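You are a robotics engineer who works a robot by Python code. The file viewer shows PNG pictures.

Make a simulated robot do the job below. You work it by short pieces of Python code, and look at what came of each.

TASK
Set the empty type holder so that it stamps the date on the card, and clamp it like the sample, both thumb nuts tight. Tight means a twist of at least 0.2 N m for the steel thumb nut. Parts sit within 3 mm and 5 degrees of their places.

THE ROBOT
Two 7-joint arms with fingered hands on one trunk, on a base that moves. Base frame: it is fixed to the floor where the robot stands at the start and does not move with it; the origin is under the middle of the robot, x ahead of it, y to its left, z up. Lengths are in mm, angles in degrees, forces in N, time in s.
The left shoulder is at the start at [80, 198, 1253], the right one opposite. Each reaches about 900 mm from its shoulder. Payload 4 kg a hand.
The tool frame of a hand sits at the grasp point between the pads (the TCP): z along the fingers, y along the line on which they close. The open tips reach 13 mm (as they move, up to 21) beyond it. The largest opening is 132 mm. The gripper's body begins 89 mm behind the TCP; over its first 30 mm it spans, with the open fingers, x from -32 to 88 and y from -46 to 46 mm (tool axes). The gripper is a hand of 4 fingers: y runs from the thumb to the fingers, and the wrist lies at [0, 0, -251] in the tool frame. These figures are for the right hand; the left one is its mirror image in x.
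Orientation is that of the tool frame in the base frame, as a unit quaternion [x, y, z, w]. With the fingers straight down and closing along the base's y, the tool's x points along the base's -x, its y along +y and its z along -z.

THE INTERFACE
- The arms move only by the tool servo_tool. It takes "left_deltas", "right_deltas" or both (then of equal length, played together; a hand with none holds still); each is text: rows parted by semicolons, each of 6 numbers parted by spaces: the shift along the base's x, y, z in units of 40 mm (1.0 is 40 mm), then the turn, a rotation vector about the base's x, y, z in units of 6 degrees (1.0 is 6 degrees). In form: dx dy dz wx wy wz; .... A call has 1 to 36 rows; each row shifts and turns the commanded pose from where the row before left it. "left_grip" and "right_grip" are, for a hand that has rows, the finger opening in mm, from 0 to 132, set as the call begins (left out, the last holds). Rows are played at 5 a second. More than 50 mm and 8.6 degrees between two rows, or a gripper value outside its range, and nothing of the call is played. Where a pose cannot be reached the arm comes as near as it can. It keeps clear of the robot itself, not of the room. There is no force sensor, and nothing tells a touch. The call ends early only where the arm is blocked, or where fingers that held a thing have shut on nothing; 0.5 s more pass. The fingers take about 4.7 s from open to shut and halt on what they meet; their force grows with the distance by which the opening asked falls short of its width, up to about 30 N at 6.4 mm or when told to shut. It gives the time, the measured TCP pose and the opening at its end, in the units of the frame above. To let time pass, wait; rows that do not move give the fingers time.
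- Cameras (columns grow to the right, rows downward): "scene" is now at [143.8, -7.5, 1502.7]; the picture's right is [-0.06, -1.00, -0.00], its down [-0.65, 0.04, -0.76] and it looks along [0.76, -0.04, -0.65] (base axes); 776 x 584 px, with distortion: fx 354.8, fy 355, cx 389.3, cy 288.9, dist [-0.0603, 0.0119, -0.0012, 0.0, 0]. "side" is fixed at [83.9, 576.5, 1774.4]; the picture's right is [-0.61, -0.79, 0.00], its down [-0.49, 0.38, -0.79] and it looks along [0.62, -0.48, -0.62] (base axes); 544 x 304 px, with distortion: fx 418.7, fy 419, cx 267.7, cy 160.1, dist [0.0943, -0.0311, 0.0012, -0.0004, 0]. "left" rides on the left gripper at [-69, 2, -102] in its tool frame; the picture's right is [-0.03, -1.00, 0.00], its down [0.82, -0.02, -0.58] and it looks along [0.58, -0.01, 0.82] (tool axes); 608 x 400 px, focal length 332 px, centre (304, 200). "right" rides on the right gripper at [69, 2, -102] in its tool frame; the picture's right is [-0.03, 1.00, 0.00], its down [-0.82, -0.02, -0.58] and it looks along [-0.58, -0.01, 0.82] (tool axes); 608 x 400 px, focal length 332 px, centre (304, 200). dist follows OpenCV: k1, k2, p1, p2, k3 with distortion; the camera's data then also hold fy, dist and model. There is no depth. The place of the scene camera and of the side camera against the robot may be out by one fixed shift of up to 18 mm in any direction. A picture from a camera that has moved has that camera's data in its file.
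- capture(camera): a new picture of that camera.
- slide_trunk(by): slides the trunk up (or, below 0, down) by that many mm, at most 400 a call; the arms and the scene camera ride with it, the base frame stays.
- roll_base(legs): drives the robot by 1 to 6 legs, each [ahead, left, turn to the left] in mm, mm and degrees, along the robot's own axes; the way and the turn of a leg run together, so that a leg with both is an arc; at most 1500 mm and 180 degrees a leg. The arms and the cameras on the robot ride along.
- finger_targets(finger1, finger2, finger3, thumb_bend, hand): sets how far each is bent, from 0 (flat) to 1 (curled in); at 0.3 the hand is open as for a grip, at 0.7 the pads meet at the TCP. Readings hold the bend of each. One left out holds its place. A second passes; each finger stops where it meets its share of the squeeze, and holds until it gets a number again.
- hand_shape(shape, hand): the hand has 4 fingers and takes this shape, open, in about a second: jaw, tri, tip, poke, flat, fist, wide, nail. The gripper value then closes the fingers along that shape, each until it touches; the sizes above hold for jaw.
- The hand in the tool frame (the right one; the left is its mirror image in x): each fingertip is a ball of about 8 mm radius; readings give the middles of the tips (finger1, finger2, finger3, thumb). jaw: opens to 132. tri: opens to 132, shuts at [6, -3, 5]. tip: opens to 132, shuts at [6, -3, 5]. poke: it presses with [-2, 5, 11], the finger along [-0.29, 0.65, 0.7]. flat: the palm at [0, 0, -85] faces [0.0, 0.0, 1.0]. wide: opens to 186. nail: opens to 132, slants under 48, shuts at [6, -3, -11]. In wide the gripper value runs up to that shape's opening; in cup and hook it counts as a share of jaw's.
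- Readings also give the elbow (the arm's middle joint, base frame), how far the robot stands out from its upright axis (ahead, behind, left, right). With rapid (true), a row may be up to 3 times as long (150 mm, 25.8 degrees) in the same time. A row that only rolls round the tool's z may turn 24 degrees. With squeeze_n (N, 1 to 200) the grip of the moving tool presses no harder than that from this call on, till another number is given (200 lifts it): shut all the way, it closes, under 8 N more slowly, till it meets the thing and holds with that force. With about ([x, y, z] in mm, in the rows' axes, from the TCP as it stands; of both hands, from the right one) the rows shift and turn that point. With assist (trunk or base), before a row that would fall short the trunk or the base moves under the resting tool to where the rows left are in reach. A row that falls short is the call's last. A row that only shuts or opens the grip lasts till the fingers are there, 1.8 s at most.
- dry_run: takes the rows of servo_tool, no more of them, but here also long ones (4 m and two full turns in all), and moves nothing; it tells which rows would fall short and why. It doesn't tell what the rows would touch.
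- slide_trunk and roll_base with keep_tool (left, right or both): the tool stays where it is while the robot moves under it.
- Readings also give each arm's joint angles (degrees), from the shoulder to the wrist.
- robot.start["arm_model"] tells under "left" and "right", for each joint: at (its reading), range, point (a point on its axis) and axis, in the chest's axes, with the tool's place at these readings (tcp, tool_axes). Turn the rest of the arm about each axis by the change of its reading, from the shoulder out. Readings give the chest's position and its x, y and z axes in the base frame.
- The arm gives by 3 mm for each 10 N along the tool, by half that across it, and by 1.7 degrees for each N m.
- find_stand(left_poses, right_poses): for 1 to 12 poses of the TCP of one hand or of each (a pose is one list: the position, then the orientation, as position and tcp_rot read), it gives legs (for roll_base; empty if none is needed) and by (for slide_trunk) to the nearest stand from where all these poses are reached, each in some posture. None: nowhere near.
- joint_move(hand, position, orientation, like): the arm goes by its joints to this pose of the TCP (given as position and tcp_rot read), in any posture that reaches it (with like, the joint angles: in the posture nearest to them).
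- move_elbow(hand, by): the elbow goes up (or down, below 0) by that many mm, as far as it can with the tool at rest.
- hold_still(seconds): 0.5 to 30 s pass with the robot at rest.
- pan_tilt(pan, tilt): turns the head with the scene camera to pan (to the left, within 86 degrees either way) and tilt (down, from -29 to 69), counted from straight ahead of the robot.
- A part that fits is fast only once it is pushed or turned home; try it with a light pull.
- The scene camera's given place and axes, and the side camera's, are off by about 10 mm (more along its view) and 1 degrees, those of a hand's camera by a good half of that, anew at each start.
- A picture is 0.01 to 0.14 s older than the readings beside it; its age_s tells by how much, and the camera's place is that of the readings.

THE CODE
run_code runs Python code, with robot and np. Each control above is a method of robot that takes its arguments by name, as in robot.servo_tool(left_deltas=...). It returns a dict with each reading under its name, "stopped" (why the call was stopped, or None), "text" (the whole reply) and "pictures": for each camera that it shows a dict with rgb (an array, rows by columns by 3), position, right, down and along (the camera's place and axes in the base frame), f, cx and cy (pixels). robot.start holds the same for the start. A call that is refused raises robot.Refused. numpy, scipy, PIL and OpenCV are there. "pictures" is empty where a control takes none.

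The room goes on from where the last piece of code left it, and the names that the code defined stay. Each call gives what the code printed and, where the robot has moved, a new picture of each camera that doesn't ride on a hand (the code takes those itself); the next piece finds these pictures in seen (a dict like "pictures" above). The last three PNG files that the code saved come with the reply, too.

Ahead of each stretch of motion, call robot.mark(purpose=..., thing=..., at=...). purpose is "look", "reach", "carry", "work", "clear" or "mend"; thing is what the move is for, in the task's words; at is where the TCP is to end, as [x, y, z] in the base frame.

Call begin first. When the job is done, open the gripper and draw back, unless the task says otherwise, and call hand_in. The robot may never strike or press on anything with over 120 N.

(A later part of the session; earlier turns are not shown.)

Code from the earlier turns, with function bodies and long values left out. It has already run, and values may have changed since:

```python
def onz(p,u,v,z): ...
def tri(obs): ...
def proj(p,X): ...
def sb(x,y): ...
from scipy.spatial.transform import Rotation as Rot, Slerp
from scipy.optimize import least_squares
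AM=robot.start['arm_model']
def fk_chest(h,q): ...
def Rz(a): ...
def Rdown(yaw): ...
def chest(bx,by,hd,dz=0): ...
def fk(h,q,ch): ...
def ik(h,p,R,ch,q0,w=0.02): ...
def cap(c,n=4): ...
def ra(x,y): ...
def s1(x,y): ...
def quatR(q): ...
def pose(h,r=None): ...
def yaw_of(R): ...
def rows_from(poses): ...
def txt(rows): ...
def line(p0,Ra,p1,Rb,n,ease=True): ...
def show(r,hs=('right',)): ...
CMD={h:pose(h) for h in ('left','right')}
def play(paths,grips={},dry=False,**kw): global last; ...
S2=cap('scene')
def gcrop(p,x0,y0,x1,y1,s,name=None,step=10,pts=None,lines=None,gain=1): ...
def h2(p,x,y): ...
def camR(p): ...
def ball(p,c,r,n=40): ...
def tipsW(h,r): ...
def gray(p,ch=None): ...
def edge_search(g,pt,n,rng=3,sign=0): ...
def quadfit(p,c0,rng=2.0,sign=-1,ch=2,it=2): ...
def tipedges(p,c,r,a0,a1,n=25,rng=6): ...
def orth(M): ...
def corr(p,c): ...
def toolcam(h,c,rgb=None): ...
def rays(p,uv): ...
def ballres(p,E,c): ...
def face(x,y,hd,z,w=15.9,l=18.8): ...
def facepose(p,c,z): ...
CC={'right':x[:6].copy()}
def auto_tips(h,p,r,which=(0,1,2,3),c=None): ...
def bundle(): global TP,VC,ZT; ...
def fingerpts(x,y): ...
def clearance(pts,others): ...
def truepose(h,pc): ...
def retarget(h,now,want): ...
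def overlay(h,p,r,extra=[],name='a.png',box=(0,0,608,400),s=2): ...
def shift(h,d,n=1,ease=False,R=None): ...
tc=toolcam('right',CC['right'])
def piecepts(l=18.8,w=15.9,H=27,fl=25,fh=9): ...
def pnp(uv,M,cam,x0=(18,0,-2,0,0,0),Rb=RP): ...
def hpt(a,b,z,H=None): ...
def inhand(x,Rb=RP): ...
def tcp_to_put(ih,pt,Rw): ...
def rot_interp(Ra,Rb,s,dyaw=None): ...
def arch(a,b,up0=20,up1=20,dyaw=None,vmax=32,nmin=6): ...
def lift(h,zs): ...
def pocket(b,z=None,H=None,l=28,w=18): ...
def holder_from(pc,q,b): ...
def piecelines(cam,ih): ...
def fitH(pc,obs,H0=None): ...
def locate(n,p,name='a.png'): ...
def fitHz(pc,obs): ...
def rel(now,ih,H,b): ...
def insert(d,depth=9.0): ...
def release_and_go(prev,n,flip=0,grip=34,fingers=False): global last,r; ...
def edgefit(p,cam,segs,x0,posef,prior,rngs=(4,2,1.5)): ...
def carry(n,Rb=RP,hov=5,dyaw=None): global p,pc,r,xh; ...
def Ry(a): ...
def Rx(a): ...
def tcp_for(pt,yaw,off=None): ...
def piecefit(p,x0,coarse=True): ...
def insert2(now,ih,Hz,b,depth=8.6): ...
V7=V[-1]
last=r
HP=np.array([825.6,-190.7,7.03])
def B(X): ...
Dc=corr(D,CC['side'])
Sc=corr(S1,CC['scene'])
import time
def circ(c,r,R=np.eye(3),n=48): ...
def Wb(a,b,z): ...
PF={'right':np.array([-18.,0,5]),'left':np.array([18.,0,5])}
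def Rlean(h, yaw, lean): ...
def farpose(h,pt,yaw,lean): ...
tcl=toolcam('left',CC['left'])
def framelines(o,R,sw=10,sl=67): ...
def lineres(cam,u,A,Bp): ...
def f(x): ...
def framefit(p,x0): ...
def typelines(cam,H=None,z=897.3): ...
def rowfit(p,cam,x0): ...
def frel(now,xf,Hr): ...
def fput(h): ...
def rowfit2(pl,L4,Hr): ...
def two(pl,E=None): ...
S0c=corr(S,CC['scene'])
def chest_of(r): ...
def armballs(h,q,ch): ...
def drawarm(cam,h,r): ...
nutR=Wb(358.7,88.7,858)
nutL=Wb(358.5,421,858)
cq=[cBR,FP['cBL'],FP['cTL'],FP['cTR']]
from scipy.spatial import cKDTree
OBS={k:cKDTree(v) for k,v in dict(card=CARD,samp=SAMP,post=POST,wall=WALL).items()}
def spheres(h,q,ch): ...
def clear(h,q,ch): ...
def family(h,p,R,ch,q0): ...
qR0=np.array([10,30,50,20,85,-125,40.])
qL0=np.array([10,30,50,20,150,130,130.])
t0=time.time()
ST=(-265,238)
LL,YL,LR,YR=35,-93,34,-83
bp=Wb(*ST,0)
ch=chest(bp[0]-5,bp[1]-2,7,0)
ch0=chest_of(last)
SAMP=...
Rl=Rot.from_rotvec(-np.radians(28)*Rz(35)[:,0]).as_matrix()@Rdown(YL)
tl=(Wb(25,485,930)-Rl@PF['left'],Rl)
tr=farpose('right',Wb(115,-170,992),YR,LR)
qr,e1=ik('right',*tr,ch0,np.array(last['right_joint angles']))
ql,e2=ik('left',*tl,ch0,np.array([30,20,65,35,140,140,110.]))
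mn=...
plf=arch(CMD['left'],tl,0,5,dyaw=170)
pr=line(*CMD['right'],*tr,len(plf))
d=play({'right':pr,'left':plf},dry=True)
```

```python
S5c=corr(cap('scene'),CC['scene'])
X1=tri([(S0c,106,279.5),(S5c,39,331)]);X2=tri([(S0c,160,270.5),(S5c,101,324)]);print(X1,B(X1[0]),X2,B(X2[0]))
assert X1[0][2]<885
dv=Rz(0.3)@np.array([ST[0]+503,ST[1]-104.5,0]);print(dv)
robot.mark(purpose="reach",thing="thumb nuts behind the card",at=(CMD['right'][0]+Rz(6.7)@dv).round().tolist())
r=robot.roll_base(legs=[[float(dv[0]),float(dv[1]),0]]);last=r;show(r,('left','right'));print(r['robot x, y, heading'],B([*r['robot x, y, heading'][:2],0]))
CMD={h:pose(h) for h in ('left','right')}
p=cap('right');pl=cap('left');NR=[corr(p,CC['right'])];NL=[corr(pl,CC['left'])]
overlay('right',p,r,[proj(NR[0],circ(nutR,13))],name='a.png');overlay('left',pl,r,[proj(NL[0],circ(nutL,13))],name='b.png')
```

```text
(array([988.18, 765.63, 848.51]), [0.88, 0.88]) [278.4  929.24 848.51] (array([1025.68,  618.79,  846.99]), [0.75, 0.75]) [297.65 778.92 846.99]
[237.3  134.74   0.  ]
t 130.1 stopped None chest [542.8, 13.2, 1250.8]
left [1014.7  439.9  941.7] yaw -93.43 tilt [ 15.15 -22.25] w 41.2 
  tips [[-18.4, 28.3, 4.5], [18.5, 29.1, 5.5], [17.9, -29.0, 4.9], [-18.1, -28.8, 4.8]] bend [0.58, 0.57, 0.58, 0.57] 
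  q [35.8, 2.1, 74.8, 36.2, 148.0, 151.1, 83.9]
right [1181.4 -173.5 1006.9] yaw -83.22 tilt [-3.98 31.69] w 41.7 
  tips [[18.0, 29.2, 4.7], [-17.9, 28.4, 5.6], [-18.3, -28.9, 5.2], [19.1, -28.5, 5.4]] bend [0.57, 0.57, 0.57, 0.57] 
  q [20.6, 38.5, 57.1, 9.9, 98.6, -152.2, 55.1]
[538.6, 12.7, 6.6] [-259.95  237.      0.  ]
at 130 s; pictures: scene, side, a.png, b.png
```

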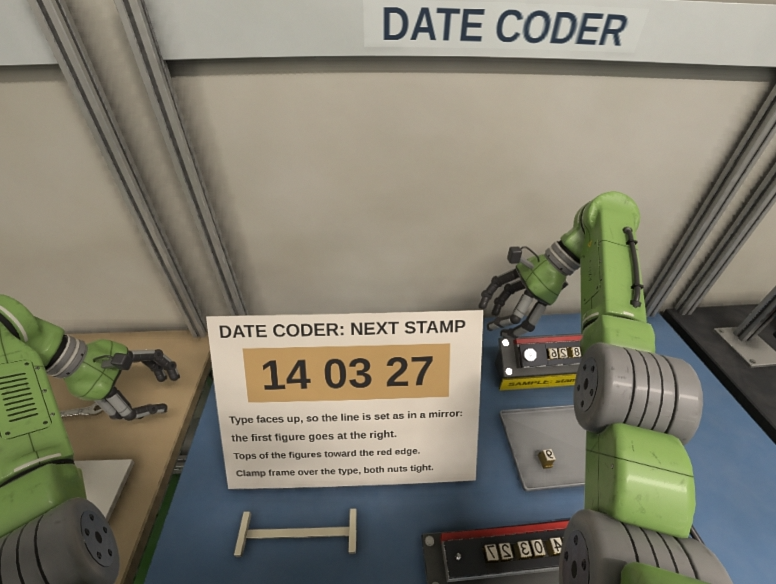

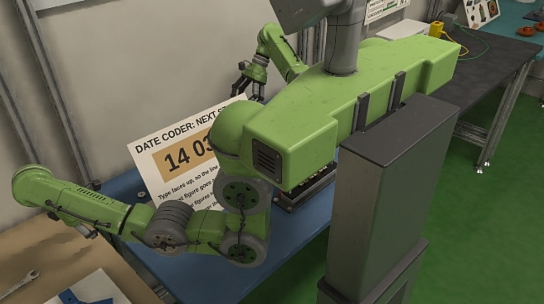

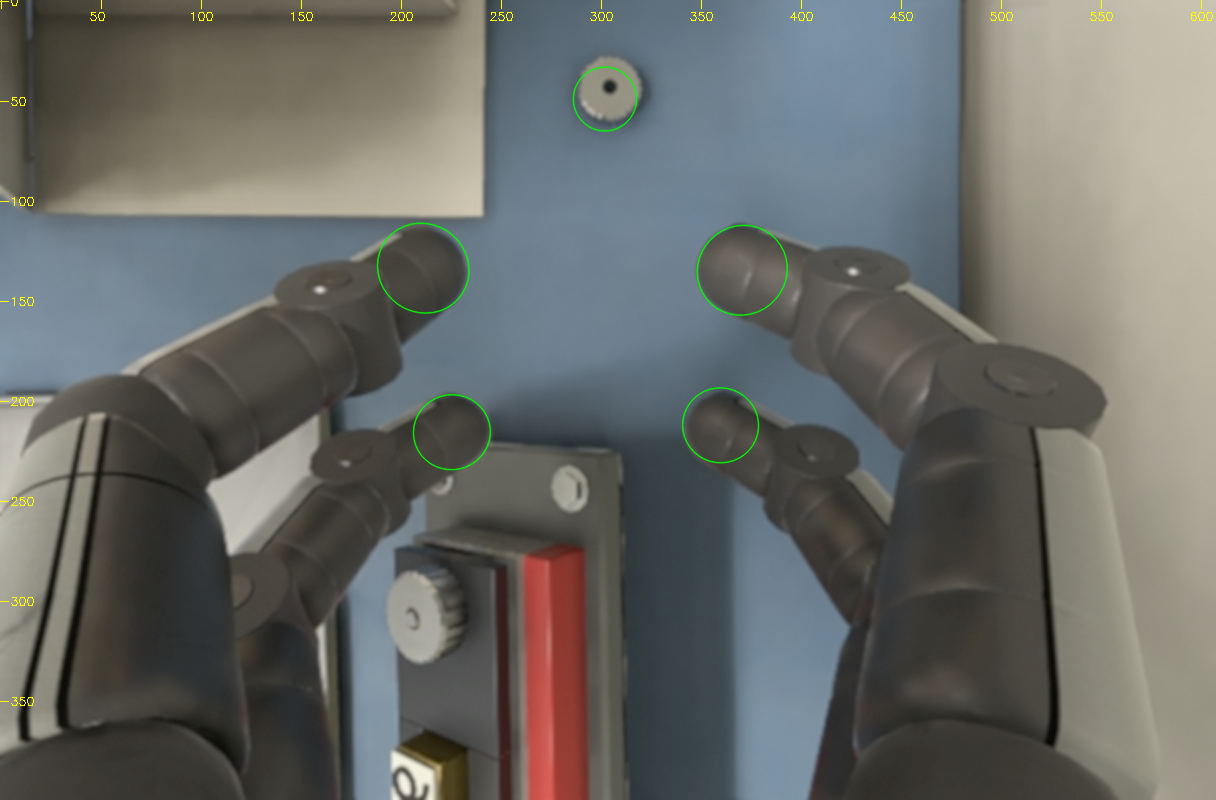

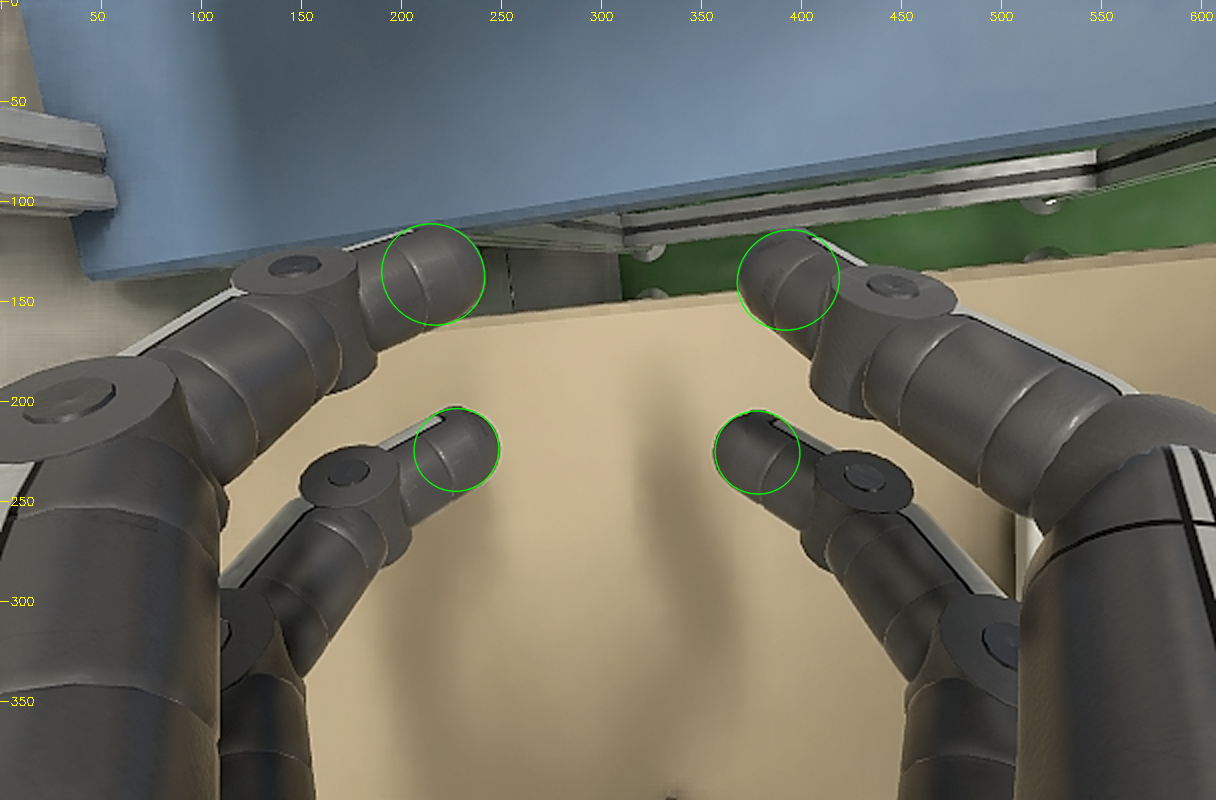

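```python
S6=cap('scene');S6c=corr(S6,CC['scene'])
X=tri([(VC[1],443,310.6),(NR[0],304.3,42.8)]);print(X,B(X[0]))
print('cTL',B(tri([(S6c,207,316.3),(Dc,126.3,144.3),(Sc,183.5,235.5)])[0]),'cTR',B(tri([(S6c,483.3,309.5),(Dc,244.4,91.9),(corr(S2,CC['scene']),389.2,232.7)])[0]))
print('post',B(onz(NL[0],50,62,849)),B(onz(NL[0],57,105,849)),'corner',B(onz(NL[0],42,137,849)))
print('cardfoot',B(onz(NR[0],241.5,107.5,851)))
gcrop(p,275,15,335,75,12,'a.png',step=5,gain=1.2)
gcrop(p,180,265,260,345,10,'b.png',step=5,gain=1.2)
gcrop(S6,190,290,510,500,4,'c.png',step=20,pts=proj(S6c,np.array(cq)))
nutR=X[0]
POST=np.array([Wb(a,b,z) for a in (478,498) for b in (505,520,535,600,620) for z in np.arange(850,1500,15)]);OBS['post']=cKDTree(POST)
def bez(a,b,c1,c2,n,dyaw=None,rs=1.0):
    out=[]
    for i in range(1,n+1):
        s=i/n;s=0.6*s+0.4*(3*s*s-2*s**3)
        out.append(((1-s)**3*a[0]+3*s*(1-s)**2*(a[0]+c1)+3*s*s*(1-s)*(b[0]+c2)+s**3*b[0],rot_interp(a[1],b[1],min(1,s*rs),dyaw)))
    return out
Bv=lambda a,b,z:Rz(HP[2])@np.array([a,b,z],float)
def pathclear(h,ps):
    q=np.array(last[h+'_joint angles']);ch=chest_of(last);out=[]
    for t in ps:
        q,e=ik(h,*t,ch,q);c=clear(h,q,ch);k=min(c,key=lambda k:c[k][0]);out.append((c[k][0],k[0],c[k][1][0],round(float(e))))
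    print(h,out,q.round());return min(o[0] for o in out)
tr=farpose('right',nutR+Bv(0,-15,32),YR,LR);tl=farpose('left',nutL+Bv(0,15,32),YL,LL)
pr=bez(CMD['right'],tr,Bv(0,50,-10),Bv(0,-30,30),12);plf=bez(CMD['left'],tl,Bv(55,-45,0),Bv(0,70,20),12,rs=1.4)
pathclear('right',pr);pathclear('left',plf)
d=play({'right':pr+[farpose('right',nutR,YR,LR)],'left':plf+[farpose('left',nutL,YL,LL)]},dry=True)
```

```text
(array([1172.63,  -55.86,  859.1 ]), [1.76, 1.76]) [360.93  91.35 859.1 ]
cTL [ 277.71  458.3  1113.33] cTR [ 265.5    40.21 1113.29]
post [479.48 505.48 849.  ] [482.   536.27 849.  ] corner [504.95 557.99 849.  ]
cardfoot [306.57  43.72 851.  ]
right [(39, 's', 'f', 0), (38, 's', 'f', 0), (38, 's', 'f', 0), (41, 's', 'f', 0), (46, 's', 'f', 0), (50, 's', 'f', 0), (52, 's', 'f', 0), (46, 's', 'h', 0), (43, 's', 'h', 0), (42, 'c', 'f', 0), (37, 'c', 'f', 0), (32, 'c', 'f', 0)] [   9.   25.   49.   28.   84. -133.   48.]
left [(94, 'c', 'c', 0), (86, 'c', 'c', 0), (79, 'c', 'c', 0), (70, 'c', 'c', 0), (62, 'c', 'c', 0), (59, 'c', 'c', 0), (59, 'c', 'c', 0), (54, 'p', 'w', 0), (47, 'p', 'w', 0), (47, 'p', 'w', 0), (44, 'c', 'f', 0), (35, 'c', 'f', 0)] [ 14.  35.  38.  26. 158. 143. 109.]
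every row is in reach
left fingertips at the last pose, as now bent (base frame): [[1155.0, 238.0, 880.0], [1158.0, 268.0, 859.0], [1100.0, 271.0, 859.0], [1098.0, 241.0, 880.0]]
right fingertips at the last pose, as now bent (base frame): [[1197.0, -24.0, 880.0], [1201.0, -54.0, 859.0], [1143.0, -61.0, 859.0], [1139.0, -31.0, 880.0]]
at 130 s; pictures: scene, side, a.png, b.png, c.png
```

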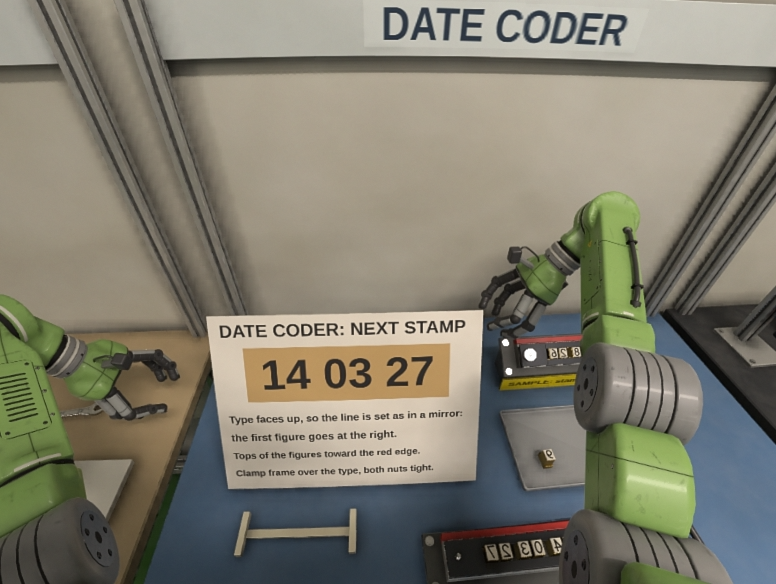

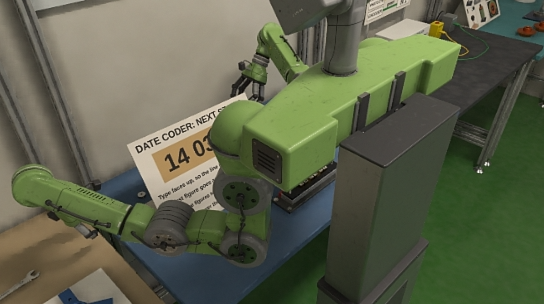

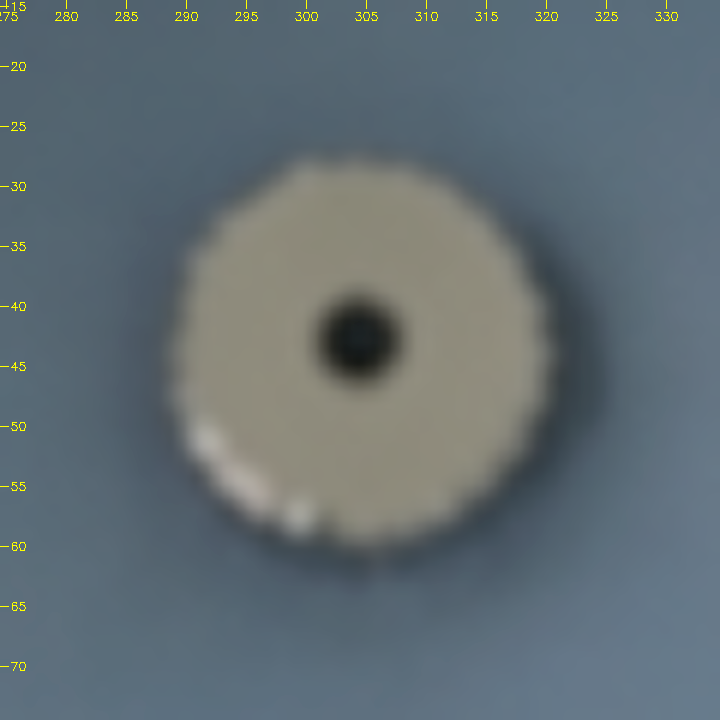

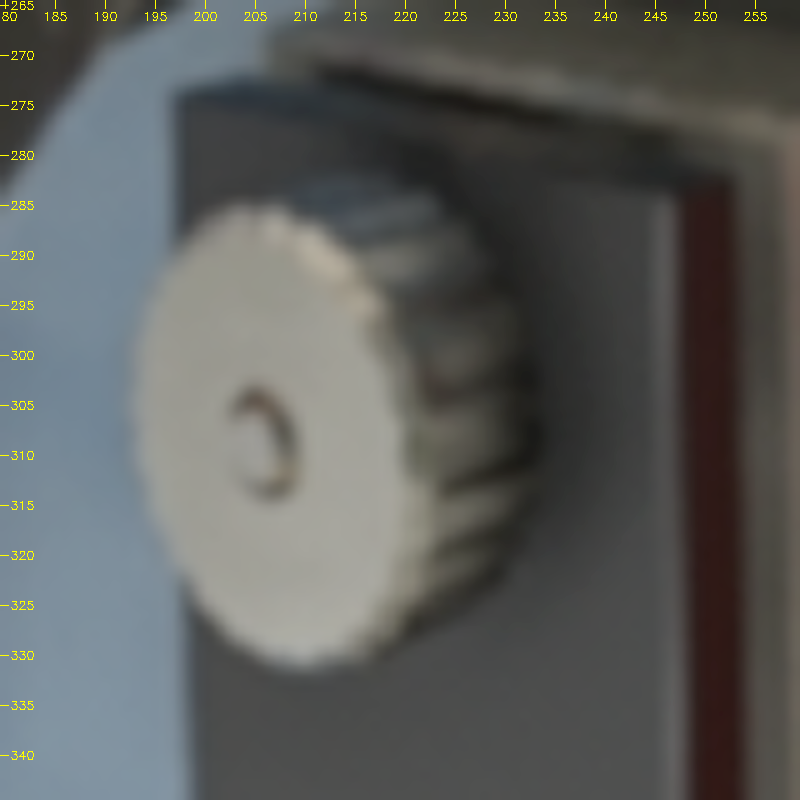

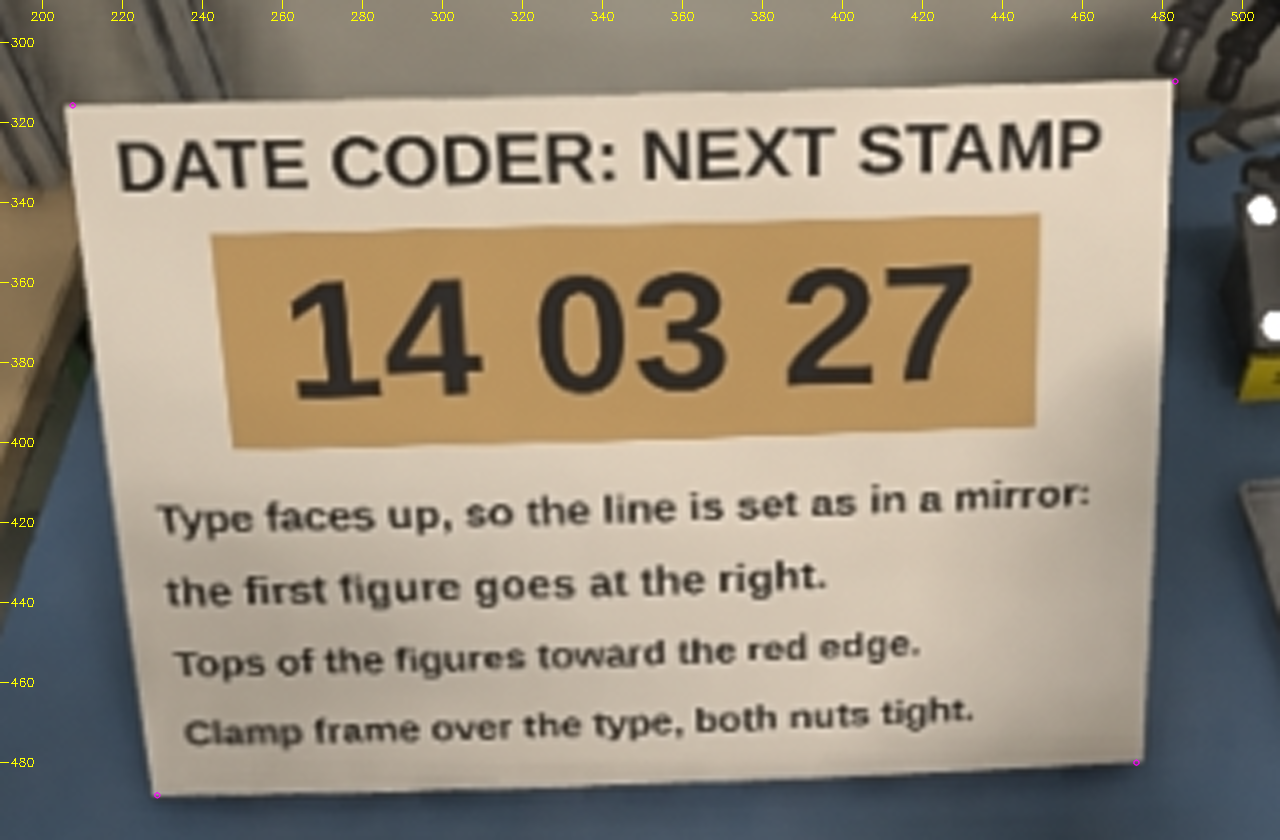

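```python
robot.mark(purpose="reach",thing="thumb nuts, one for each hand",at=farpose('right',nutR,YR,LR)[0].round().tolist())
r=play({'right':pr,'left':plf})
p=cap('right');pl=cap('left');NR.append(corr(p,CC['right']));NL.append(corr(pl,CC['left']))
overlay('right',p,r,[proj(NR[1],circ(nutR,12.8))],name='a.png');overlay('left',pl,r,[proj(NL[1],circ(nutL,12.8))],name='b.png')
for h in ('right','left'): print(clear(h,r[h+'_joint angles'],chest_of(r)))
```

```text
t 133.5 stopped None chest [542.3, 11.7, 1247.8]
right [1172.9  -61.   906.4] yaw -83.31 tilt [-3.87 31.62] w 41.7 
  tips [[18.0, 29.2, 4.7], [-17.9, 28.4, 5.6], [-18.3, -28.9, 5.2], [19.1, -28.5, 5.4]] bend [0.57, 0.57, 0.57, 0.57] 
  q [9.2, 24.1, 51.1, 27.3, 84.4, -133.8, 48.8]
left [1128.   272.6  904.1] yaw -93.14 tilt [ -1.75 -32.79] w 41.2 
  tips [[-18.4, 28.3, 4.5], [18.5, 29.1, 5.5], [17.9, -29.0, 4.9], [-18.1, -28.8, 4.8]] bend [0.58, 0.57, 0.58, 0.57] 
  q [13.8, 33.7, 40.4, 25.6, 156.8, 144.7, 108.3]
  err right [-0.09 -2.29  1.09] [-0.24  0.13 -0.26]
  err left [ 0.58 -1.44 -0.32] [ 0.02 -0.05 -0.13]
{'card': (35, 'fore'), 'samp': (46, 'hand'), 'post': (408, 'finger'), 'wall': (83, 'finger')}
{'card': (34, 'fore'), 'samp': (449, 'finger'), 'post': (49, 'wrist'), 'wall': (72, 'wrist')}
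at 134 s; pictures: scene, side, a.png, b.png
```

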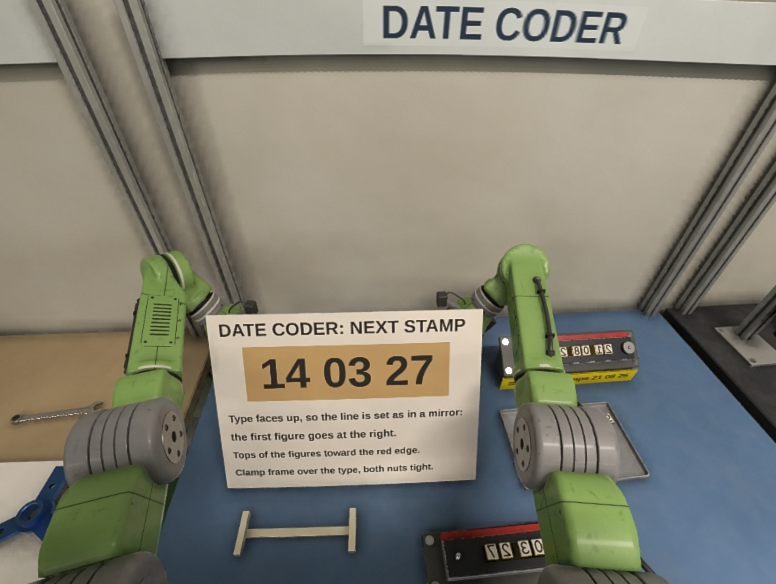

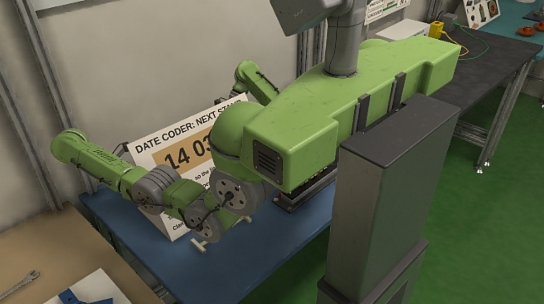

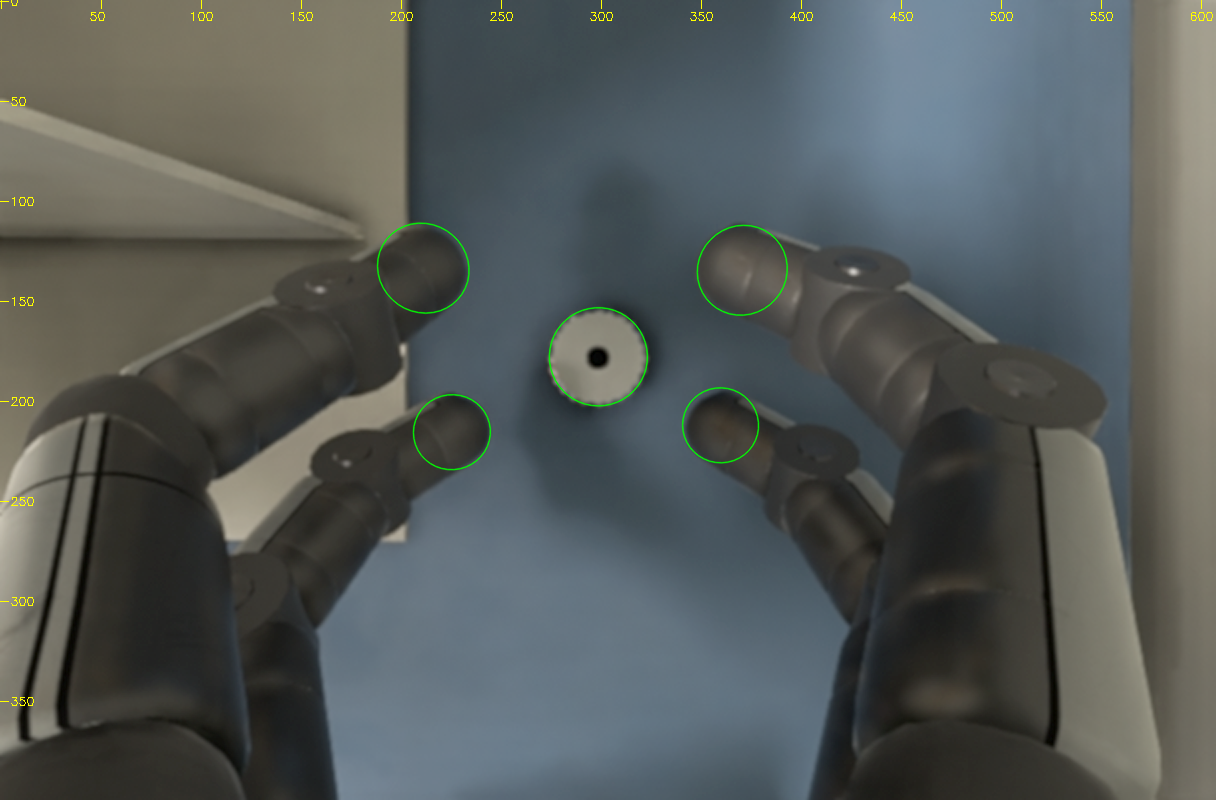

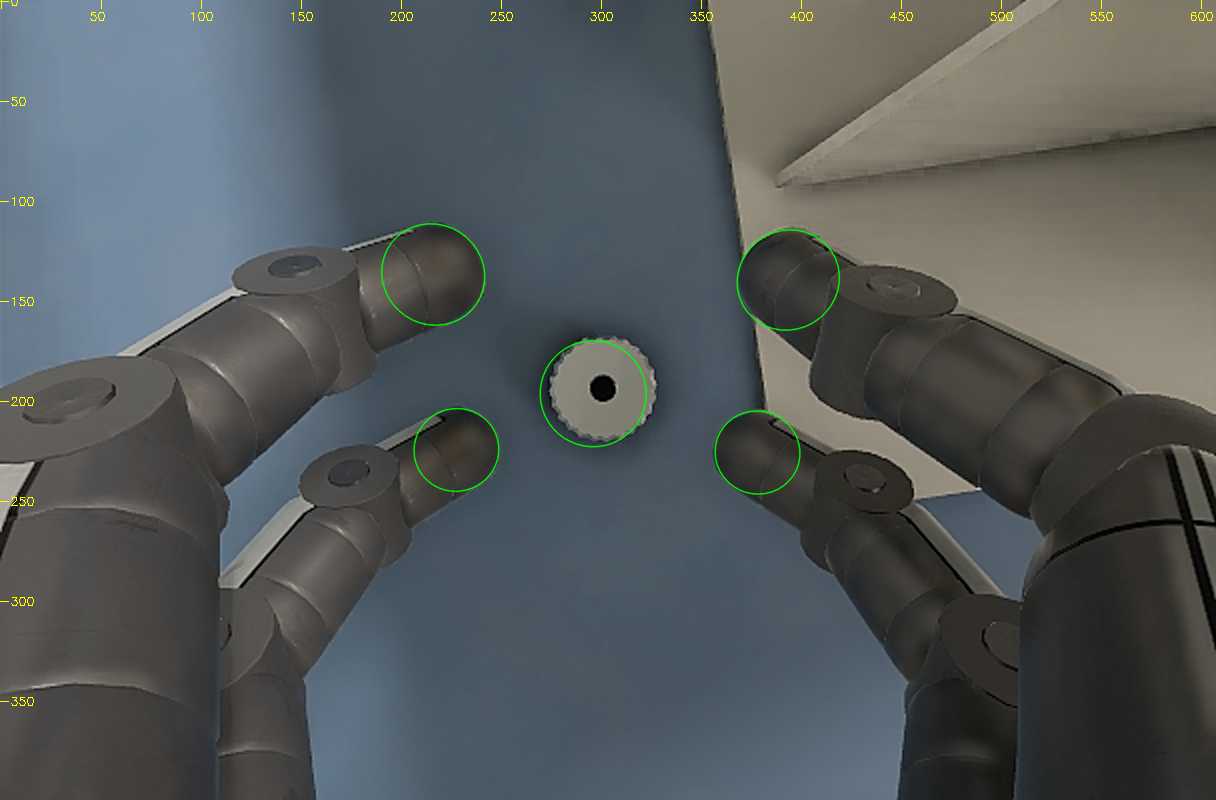

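```python
def blob(p,u,v,rad=9):
    g=gray(p)
    for _ in range(3):
        yy,xx=np.mgrid[:400,:608];m=(xx-u)**2+(yy-v)**2<rad**2
        hi=np.percentile(g[m],80);lo=g[m].min();w=np.clip((hi-g)/(hi-lo)-.2,0,.6)*m
        u,v=(w*xx).sum()/w.sum(),(w*yy).sum()/w.sum()
    return np.array([u,v])
def rim(p,c,r0,rng=4,sign=-1):
    g=gray(p,0);return np.array([edge_search(g,c+r0*n,n,rng,sign)[0] for n in [np.array([np.cos(a),np.sin(a)]) for a in np.linspace(0,2*np.pi,90,endpoint=False)]])
uR=blob(p,298.5,178.5);uL=blob(pl,301,194,11);u0=blob(NR[0],304.3,42.8,7);print(uR,uL,u0)
print(tri([(NR[0],*u0),(NR[1],*uR)]),tri([(VC[1],443,310.6),(NR[1],*uR)]),tri([(Dc,141,193.6),(NL[1],*uL)]))
for cam,u,r0 in ((NR[0],u0,15.5),(NR[1],uR,24),(NL[1],uL,26)):
    E=rim(cam,u,r0,3);X=np.array([onz(cam,*e,859.5) for e in E]);d=np.linalg.norm(X-onz(cam,*u,859.5),axis=1);print(np.percentile(d,[10,50,90]))
nutR=onz(NR[1],*uR,859.5);nutL=onz(NL[1],*uL,859.5);print(B(nutR),B(nutL))
nowR=truepose('right',NR[1]);nowL=truepose('left',NL[1]);print(nowR[0]-CMD['right'][0],nowL[0]-CMD['left'][0])
tr=retarget('right',nowR,farpose('right',[*nutR[:2],860],YR,LR));tl=retarget('left',nowL,farpose('left',[*nutL[:2],860],YL,LL))
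pr=bez(CMD['right'],tr,Bv(0,10,-10),Bv(0,0,12),6);plf=bez(CMD['left'],tl,Bv(0,-10,-10),Bv(0,0,12),6)
r=play({'right':pr,'left':plf})
p=cap('right');pl=cap('left');NR.append(corr(p,CC['right']));NL.append(corr(pl,CC['left']))
overlay('right',p,r,[proj(NR[2],circ(nutR,12.8))],name='a.png',box=(180,100,420,290),s=5);overlay('left',pl,r,[proj(NL[2],circ(nutL,12.8))],name='b.png',box=(180,100,420,290),s=5)
for h,c in (('right',NR[2]),('left',NL[2])):
    t=truepose(h,c);print(clear(h,r[h+'_joint angles'],chest_of(r)),t[0]+t[1]@PF[h],tipsW(h,r)[1:3])
```

```text
[298.56 178.39] [301.02 193.75] [304.4  42.9]
(array([1172.61,  -56.32,  864.15]), [0.09, 0.09]) (array([1172.93,  -56.67,  858.24]), [0.7, 0.7]) (array([1127.65,  270.69,  861.76]), [0.77, 0.77])
[11.89 12.54 13.49]
[11.94 12.32 12.89]
[11.68 12.51 12.8 ]
[360.86  91.1  859.5 ] [355.96 420.19 859.5 ]
[-1.8  -2.12  0.09] [-0.86 -3.28 -0.02]
t 135.1 stopped None chest [540.2, 11.9, 1247.2]
right [1173.3  -43.1  874.9] yaw -82.71 tilt [-3.89 31.75] w 42.1 
  tips [[18.0, 29.2, 4.7], [-17.9, 28.4, 5.6], [-18.3, -28.9, 5.2], [19.1, -28.5, 5.4]] bend [0.57, 0.57, 0.57, 0.57] 
  q [7.3, 24.7, 45.4, 29.2, 79.9, -127.5, 43.8]
left [1125.   260.4  875.8] yaw -92.72 tilt [ -1.55 -32.89] w 41.8 
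  tips [[-18.4, 28.3, 4.5], [18.5, 29.1, 5.5], [17.9, -29.0, 4.9], [-18.1, -28.8, 4.8]] bend [0.58, 0.57, 0.58, 0.57] 
  q [12.7, 32.3, 36.5, 28.9, 160.7, 139.4, 112.5]
  err right [ 0.38 -1.13  0.78] [-0.06 -0.14  0.05]
  err left [-2.7  -0.91  1.36] [-0.07 -0.07  0.06]
{'card': (19, 'fore'), 'samp': (43, 'hand'), 'post': (389, 'finger'), 'wall': (80, 'finger')} [1174.8   -54.93  859.28] [[1202.99  -51.15  860.35]
 [1146.22  -58.92  860.28]]
{'card': (23, 'fore'), 'samp': (440, 'finger'), 'post': (52, 'wrist'), 'wall': (77, 'wrist')} [1125.54  271.43  861.49] [[1154.64  270.99  860.67]
 [1096.6   273.59  861.5 ]]
at 135 s; pictures: scene, side, a.png, b.png
```

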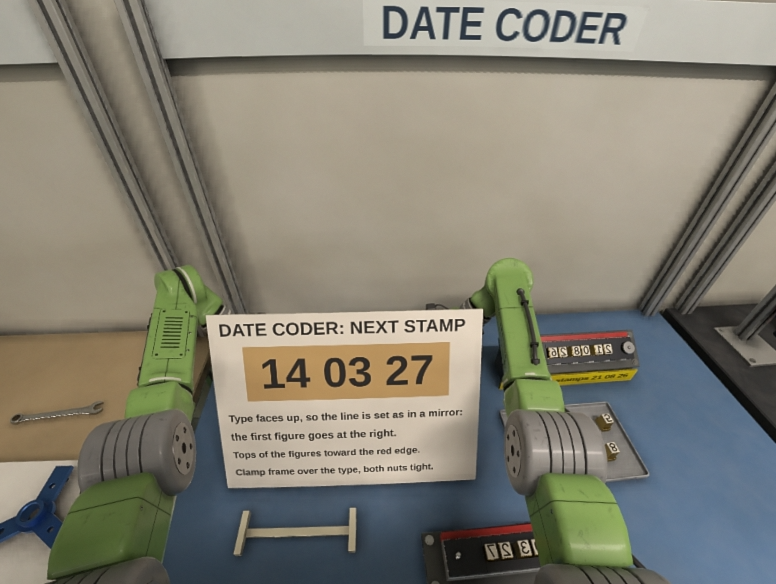

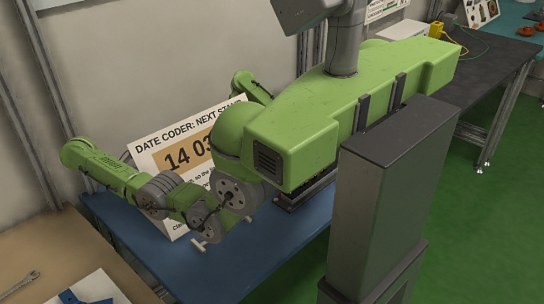

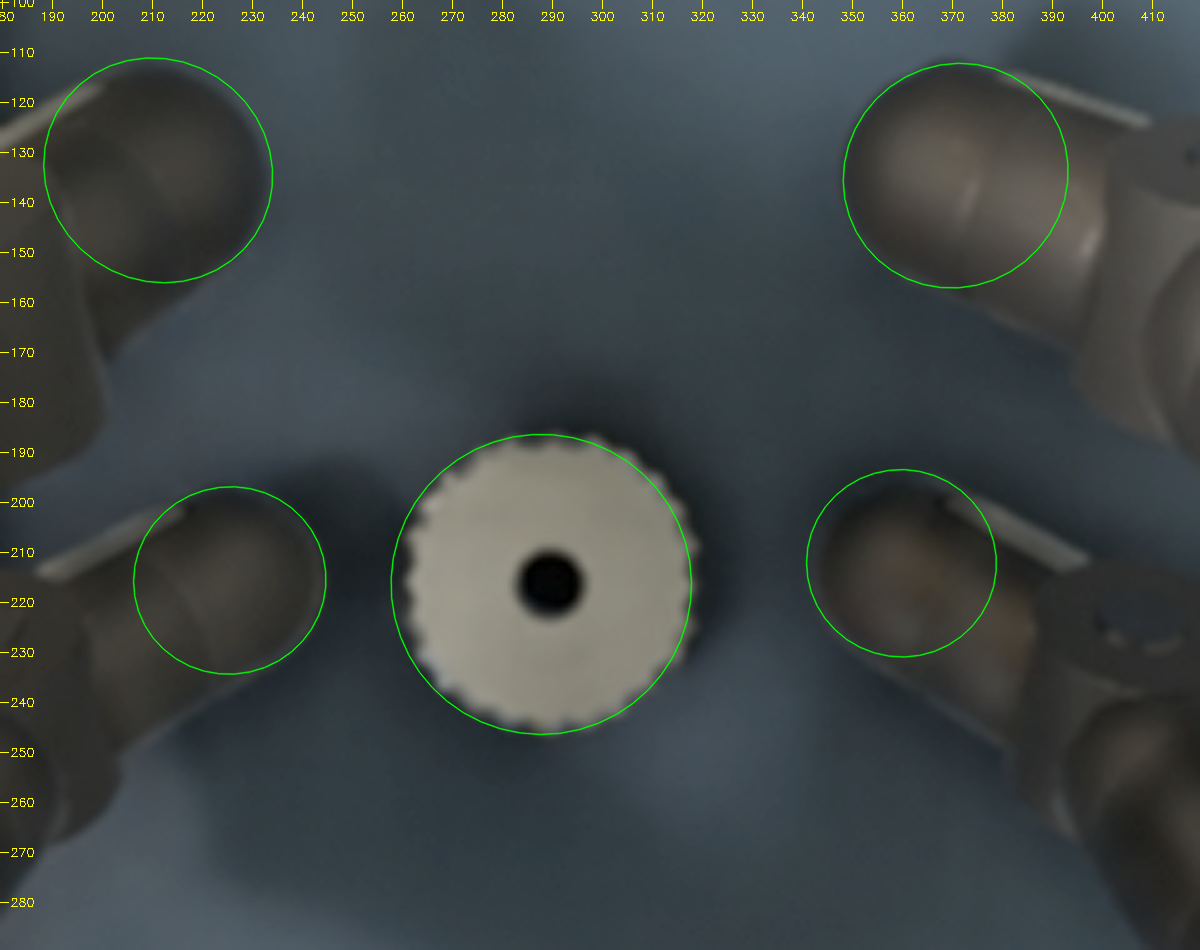

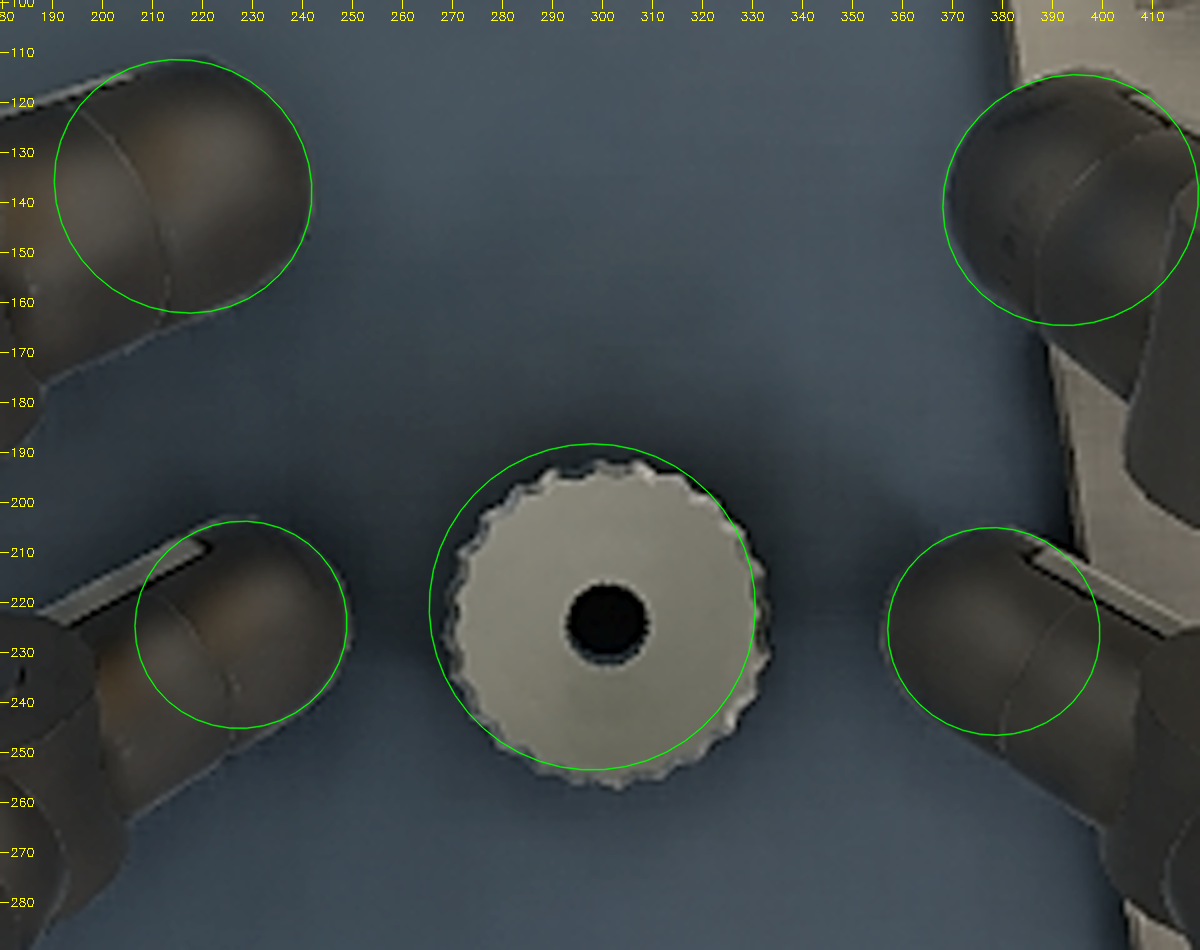

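```python
uR=blob(p,289.5,216,11);uL=blob(pl,301,224,12)
nutR=onz(NR[2],*uR,859.5);nutL=onz(NL[2],*uL,859.5)
PF={'right':np.array([-18.2,0,4.8]),'left':np.array([18.1,0,4.8])}
ds={}
for h,c,n,dz in (('right',NR[2],nutR,-3.2),('left',NL[2],nutL,-4.3)):
    t=truepose(h,c);d=n-(t[0]+t[1]@PF[h]);d[2]=dz;ds[h]=d;print(h,d)
r=play({h:shift(h,ds[h],2) for h in ds})
p0=cap('right');pl0=cap('left')
for h,c in (('right',p0),('left',pl0)):
    t=truepose(h,corr(c,CC[h]));print(t[0]+t[1]@PF[h])
print(blob(p0,*uR,11),blob(pl0,*uL,12),proj(tc,PF['right']),proj(tcl,PF['left']))
r=play({h:[CMD[h]] for h in ds},{'right':0,'left':0},squeeze_n=12)
p=cap('right');pl=cap('left')
overlay('right',p,r,name='a.png',box=(180,100,420,290),s=5);overlay('left',pl,r,name='b.png',box=(180,100,420,290),s=5)
```

```text
right [-1.45 -0.79 -3.2 ]
left [ 0.78 -0.28 -4.3 ]
t 136.0 stopped None chest [540.8, 11.2, 1248.5]
right [1170.5  -44.4  874.1] yaw -82.62 tilt [-3.84 31.83] w 41.8 
  tips [[18.0, 29.2, 4.7], [-17.6, 29.6, 5.1], [-18.0, -28.2, 4.8], [19.1, -28.5, 5.4]] bend [0.57, 0.57, 0.58, 0.57] 
  q [7.4, 24.4, 45.4, 29.3, 79.8, -127.2, 43.6]
left [1127.6  260.8  875. ] yaw -92.72 tilt [ -1.48 -32.83] w 41.9 
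  tips [[-18.4, 28.3, 4.5], [17.9, 27.8, 4.6], [17.6, -29.8, 5.3], [-18.1, -28.8, 4.8]] bend [0.58, 0.58, 0.57, 0.57] 
  q [12.6, 33.3, 35.3, 28.6, 161.2, 138.5, 113.0]
  err right [-0.97 -1.64  3.18] [ 0.04 -0.23  0.11]
  err left [-0.88 -0.23  4.86] [ 0.   -0.15  0.08]
[1173.43  -55.39  860.6 ]
[1128.12  271.07  860.39]
[292.44 216.05] [304.44 224.43] [[293.24 214.87]] [[303.04 225.49]]
t 141.1 stopped None chest [541.1, 11.1, 1248.4]
right [1171.8  -45.9  875.7] yaw -82.71 tilt [-3.66 31.83] w 7.1 
  tips [[18.6, 6.9, 4.7], [-18.2, 18.5, 5.2], [-17.1, -20.1, 4.5], [18.6, -6.0, 5.4]] bend [0.7, 0.64, 0.63, 0.7] 
  q [7.4, 24.3, 45.6, 29.5, 79.7, -127.4, 43.6]
left [1127.9  260.3  874.5] yaw -92.80 tilt [ -1.42 -32.74] w 9.0 
  tips [[-18.6, 7.3, 4.2], [17.8, 15.3, 4.9], [17.6, -24.0, 5.0], [-17.8, -6.0, 4.4]] bend [0.71, 0.66, 0.61, 0.71] 
  q [12.5, 33.2, 35.3, 28.7, 161.2, 138.5, 113.0]
  err right [ 0.33 -3.14  4.78] [ 0.03 -0.36 -0.02]
  err left [-0.58 -0.73  4.36] [ 0.1  -0.25  0.03]
at 144 s; pictures: scene, side, a.png, b.png
```

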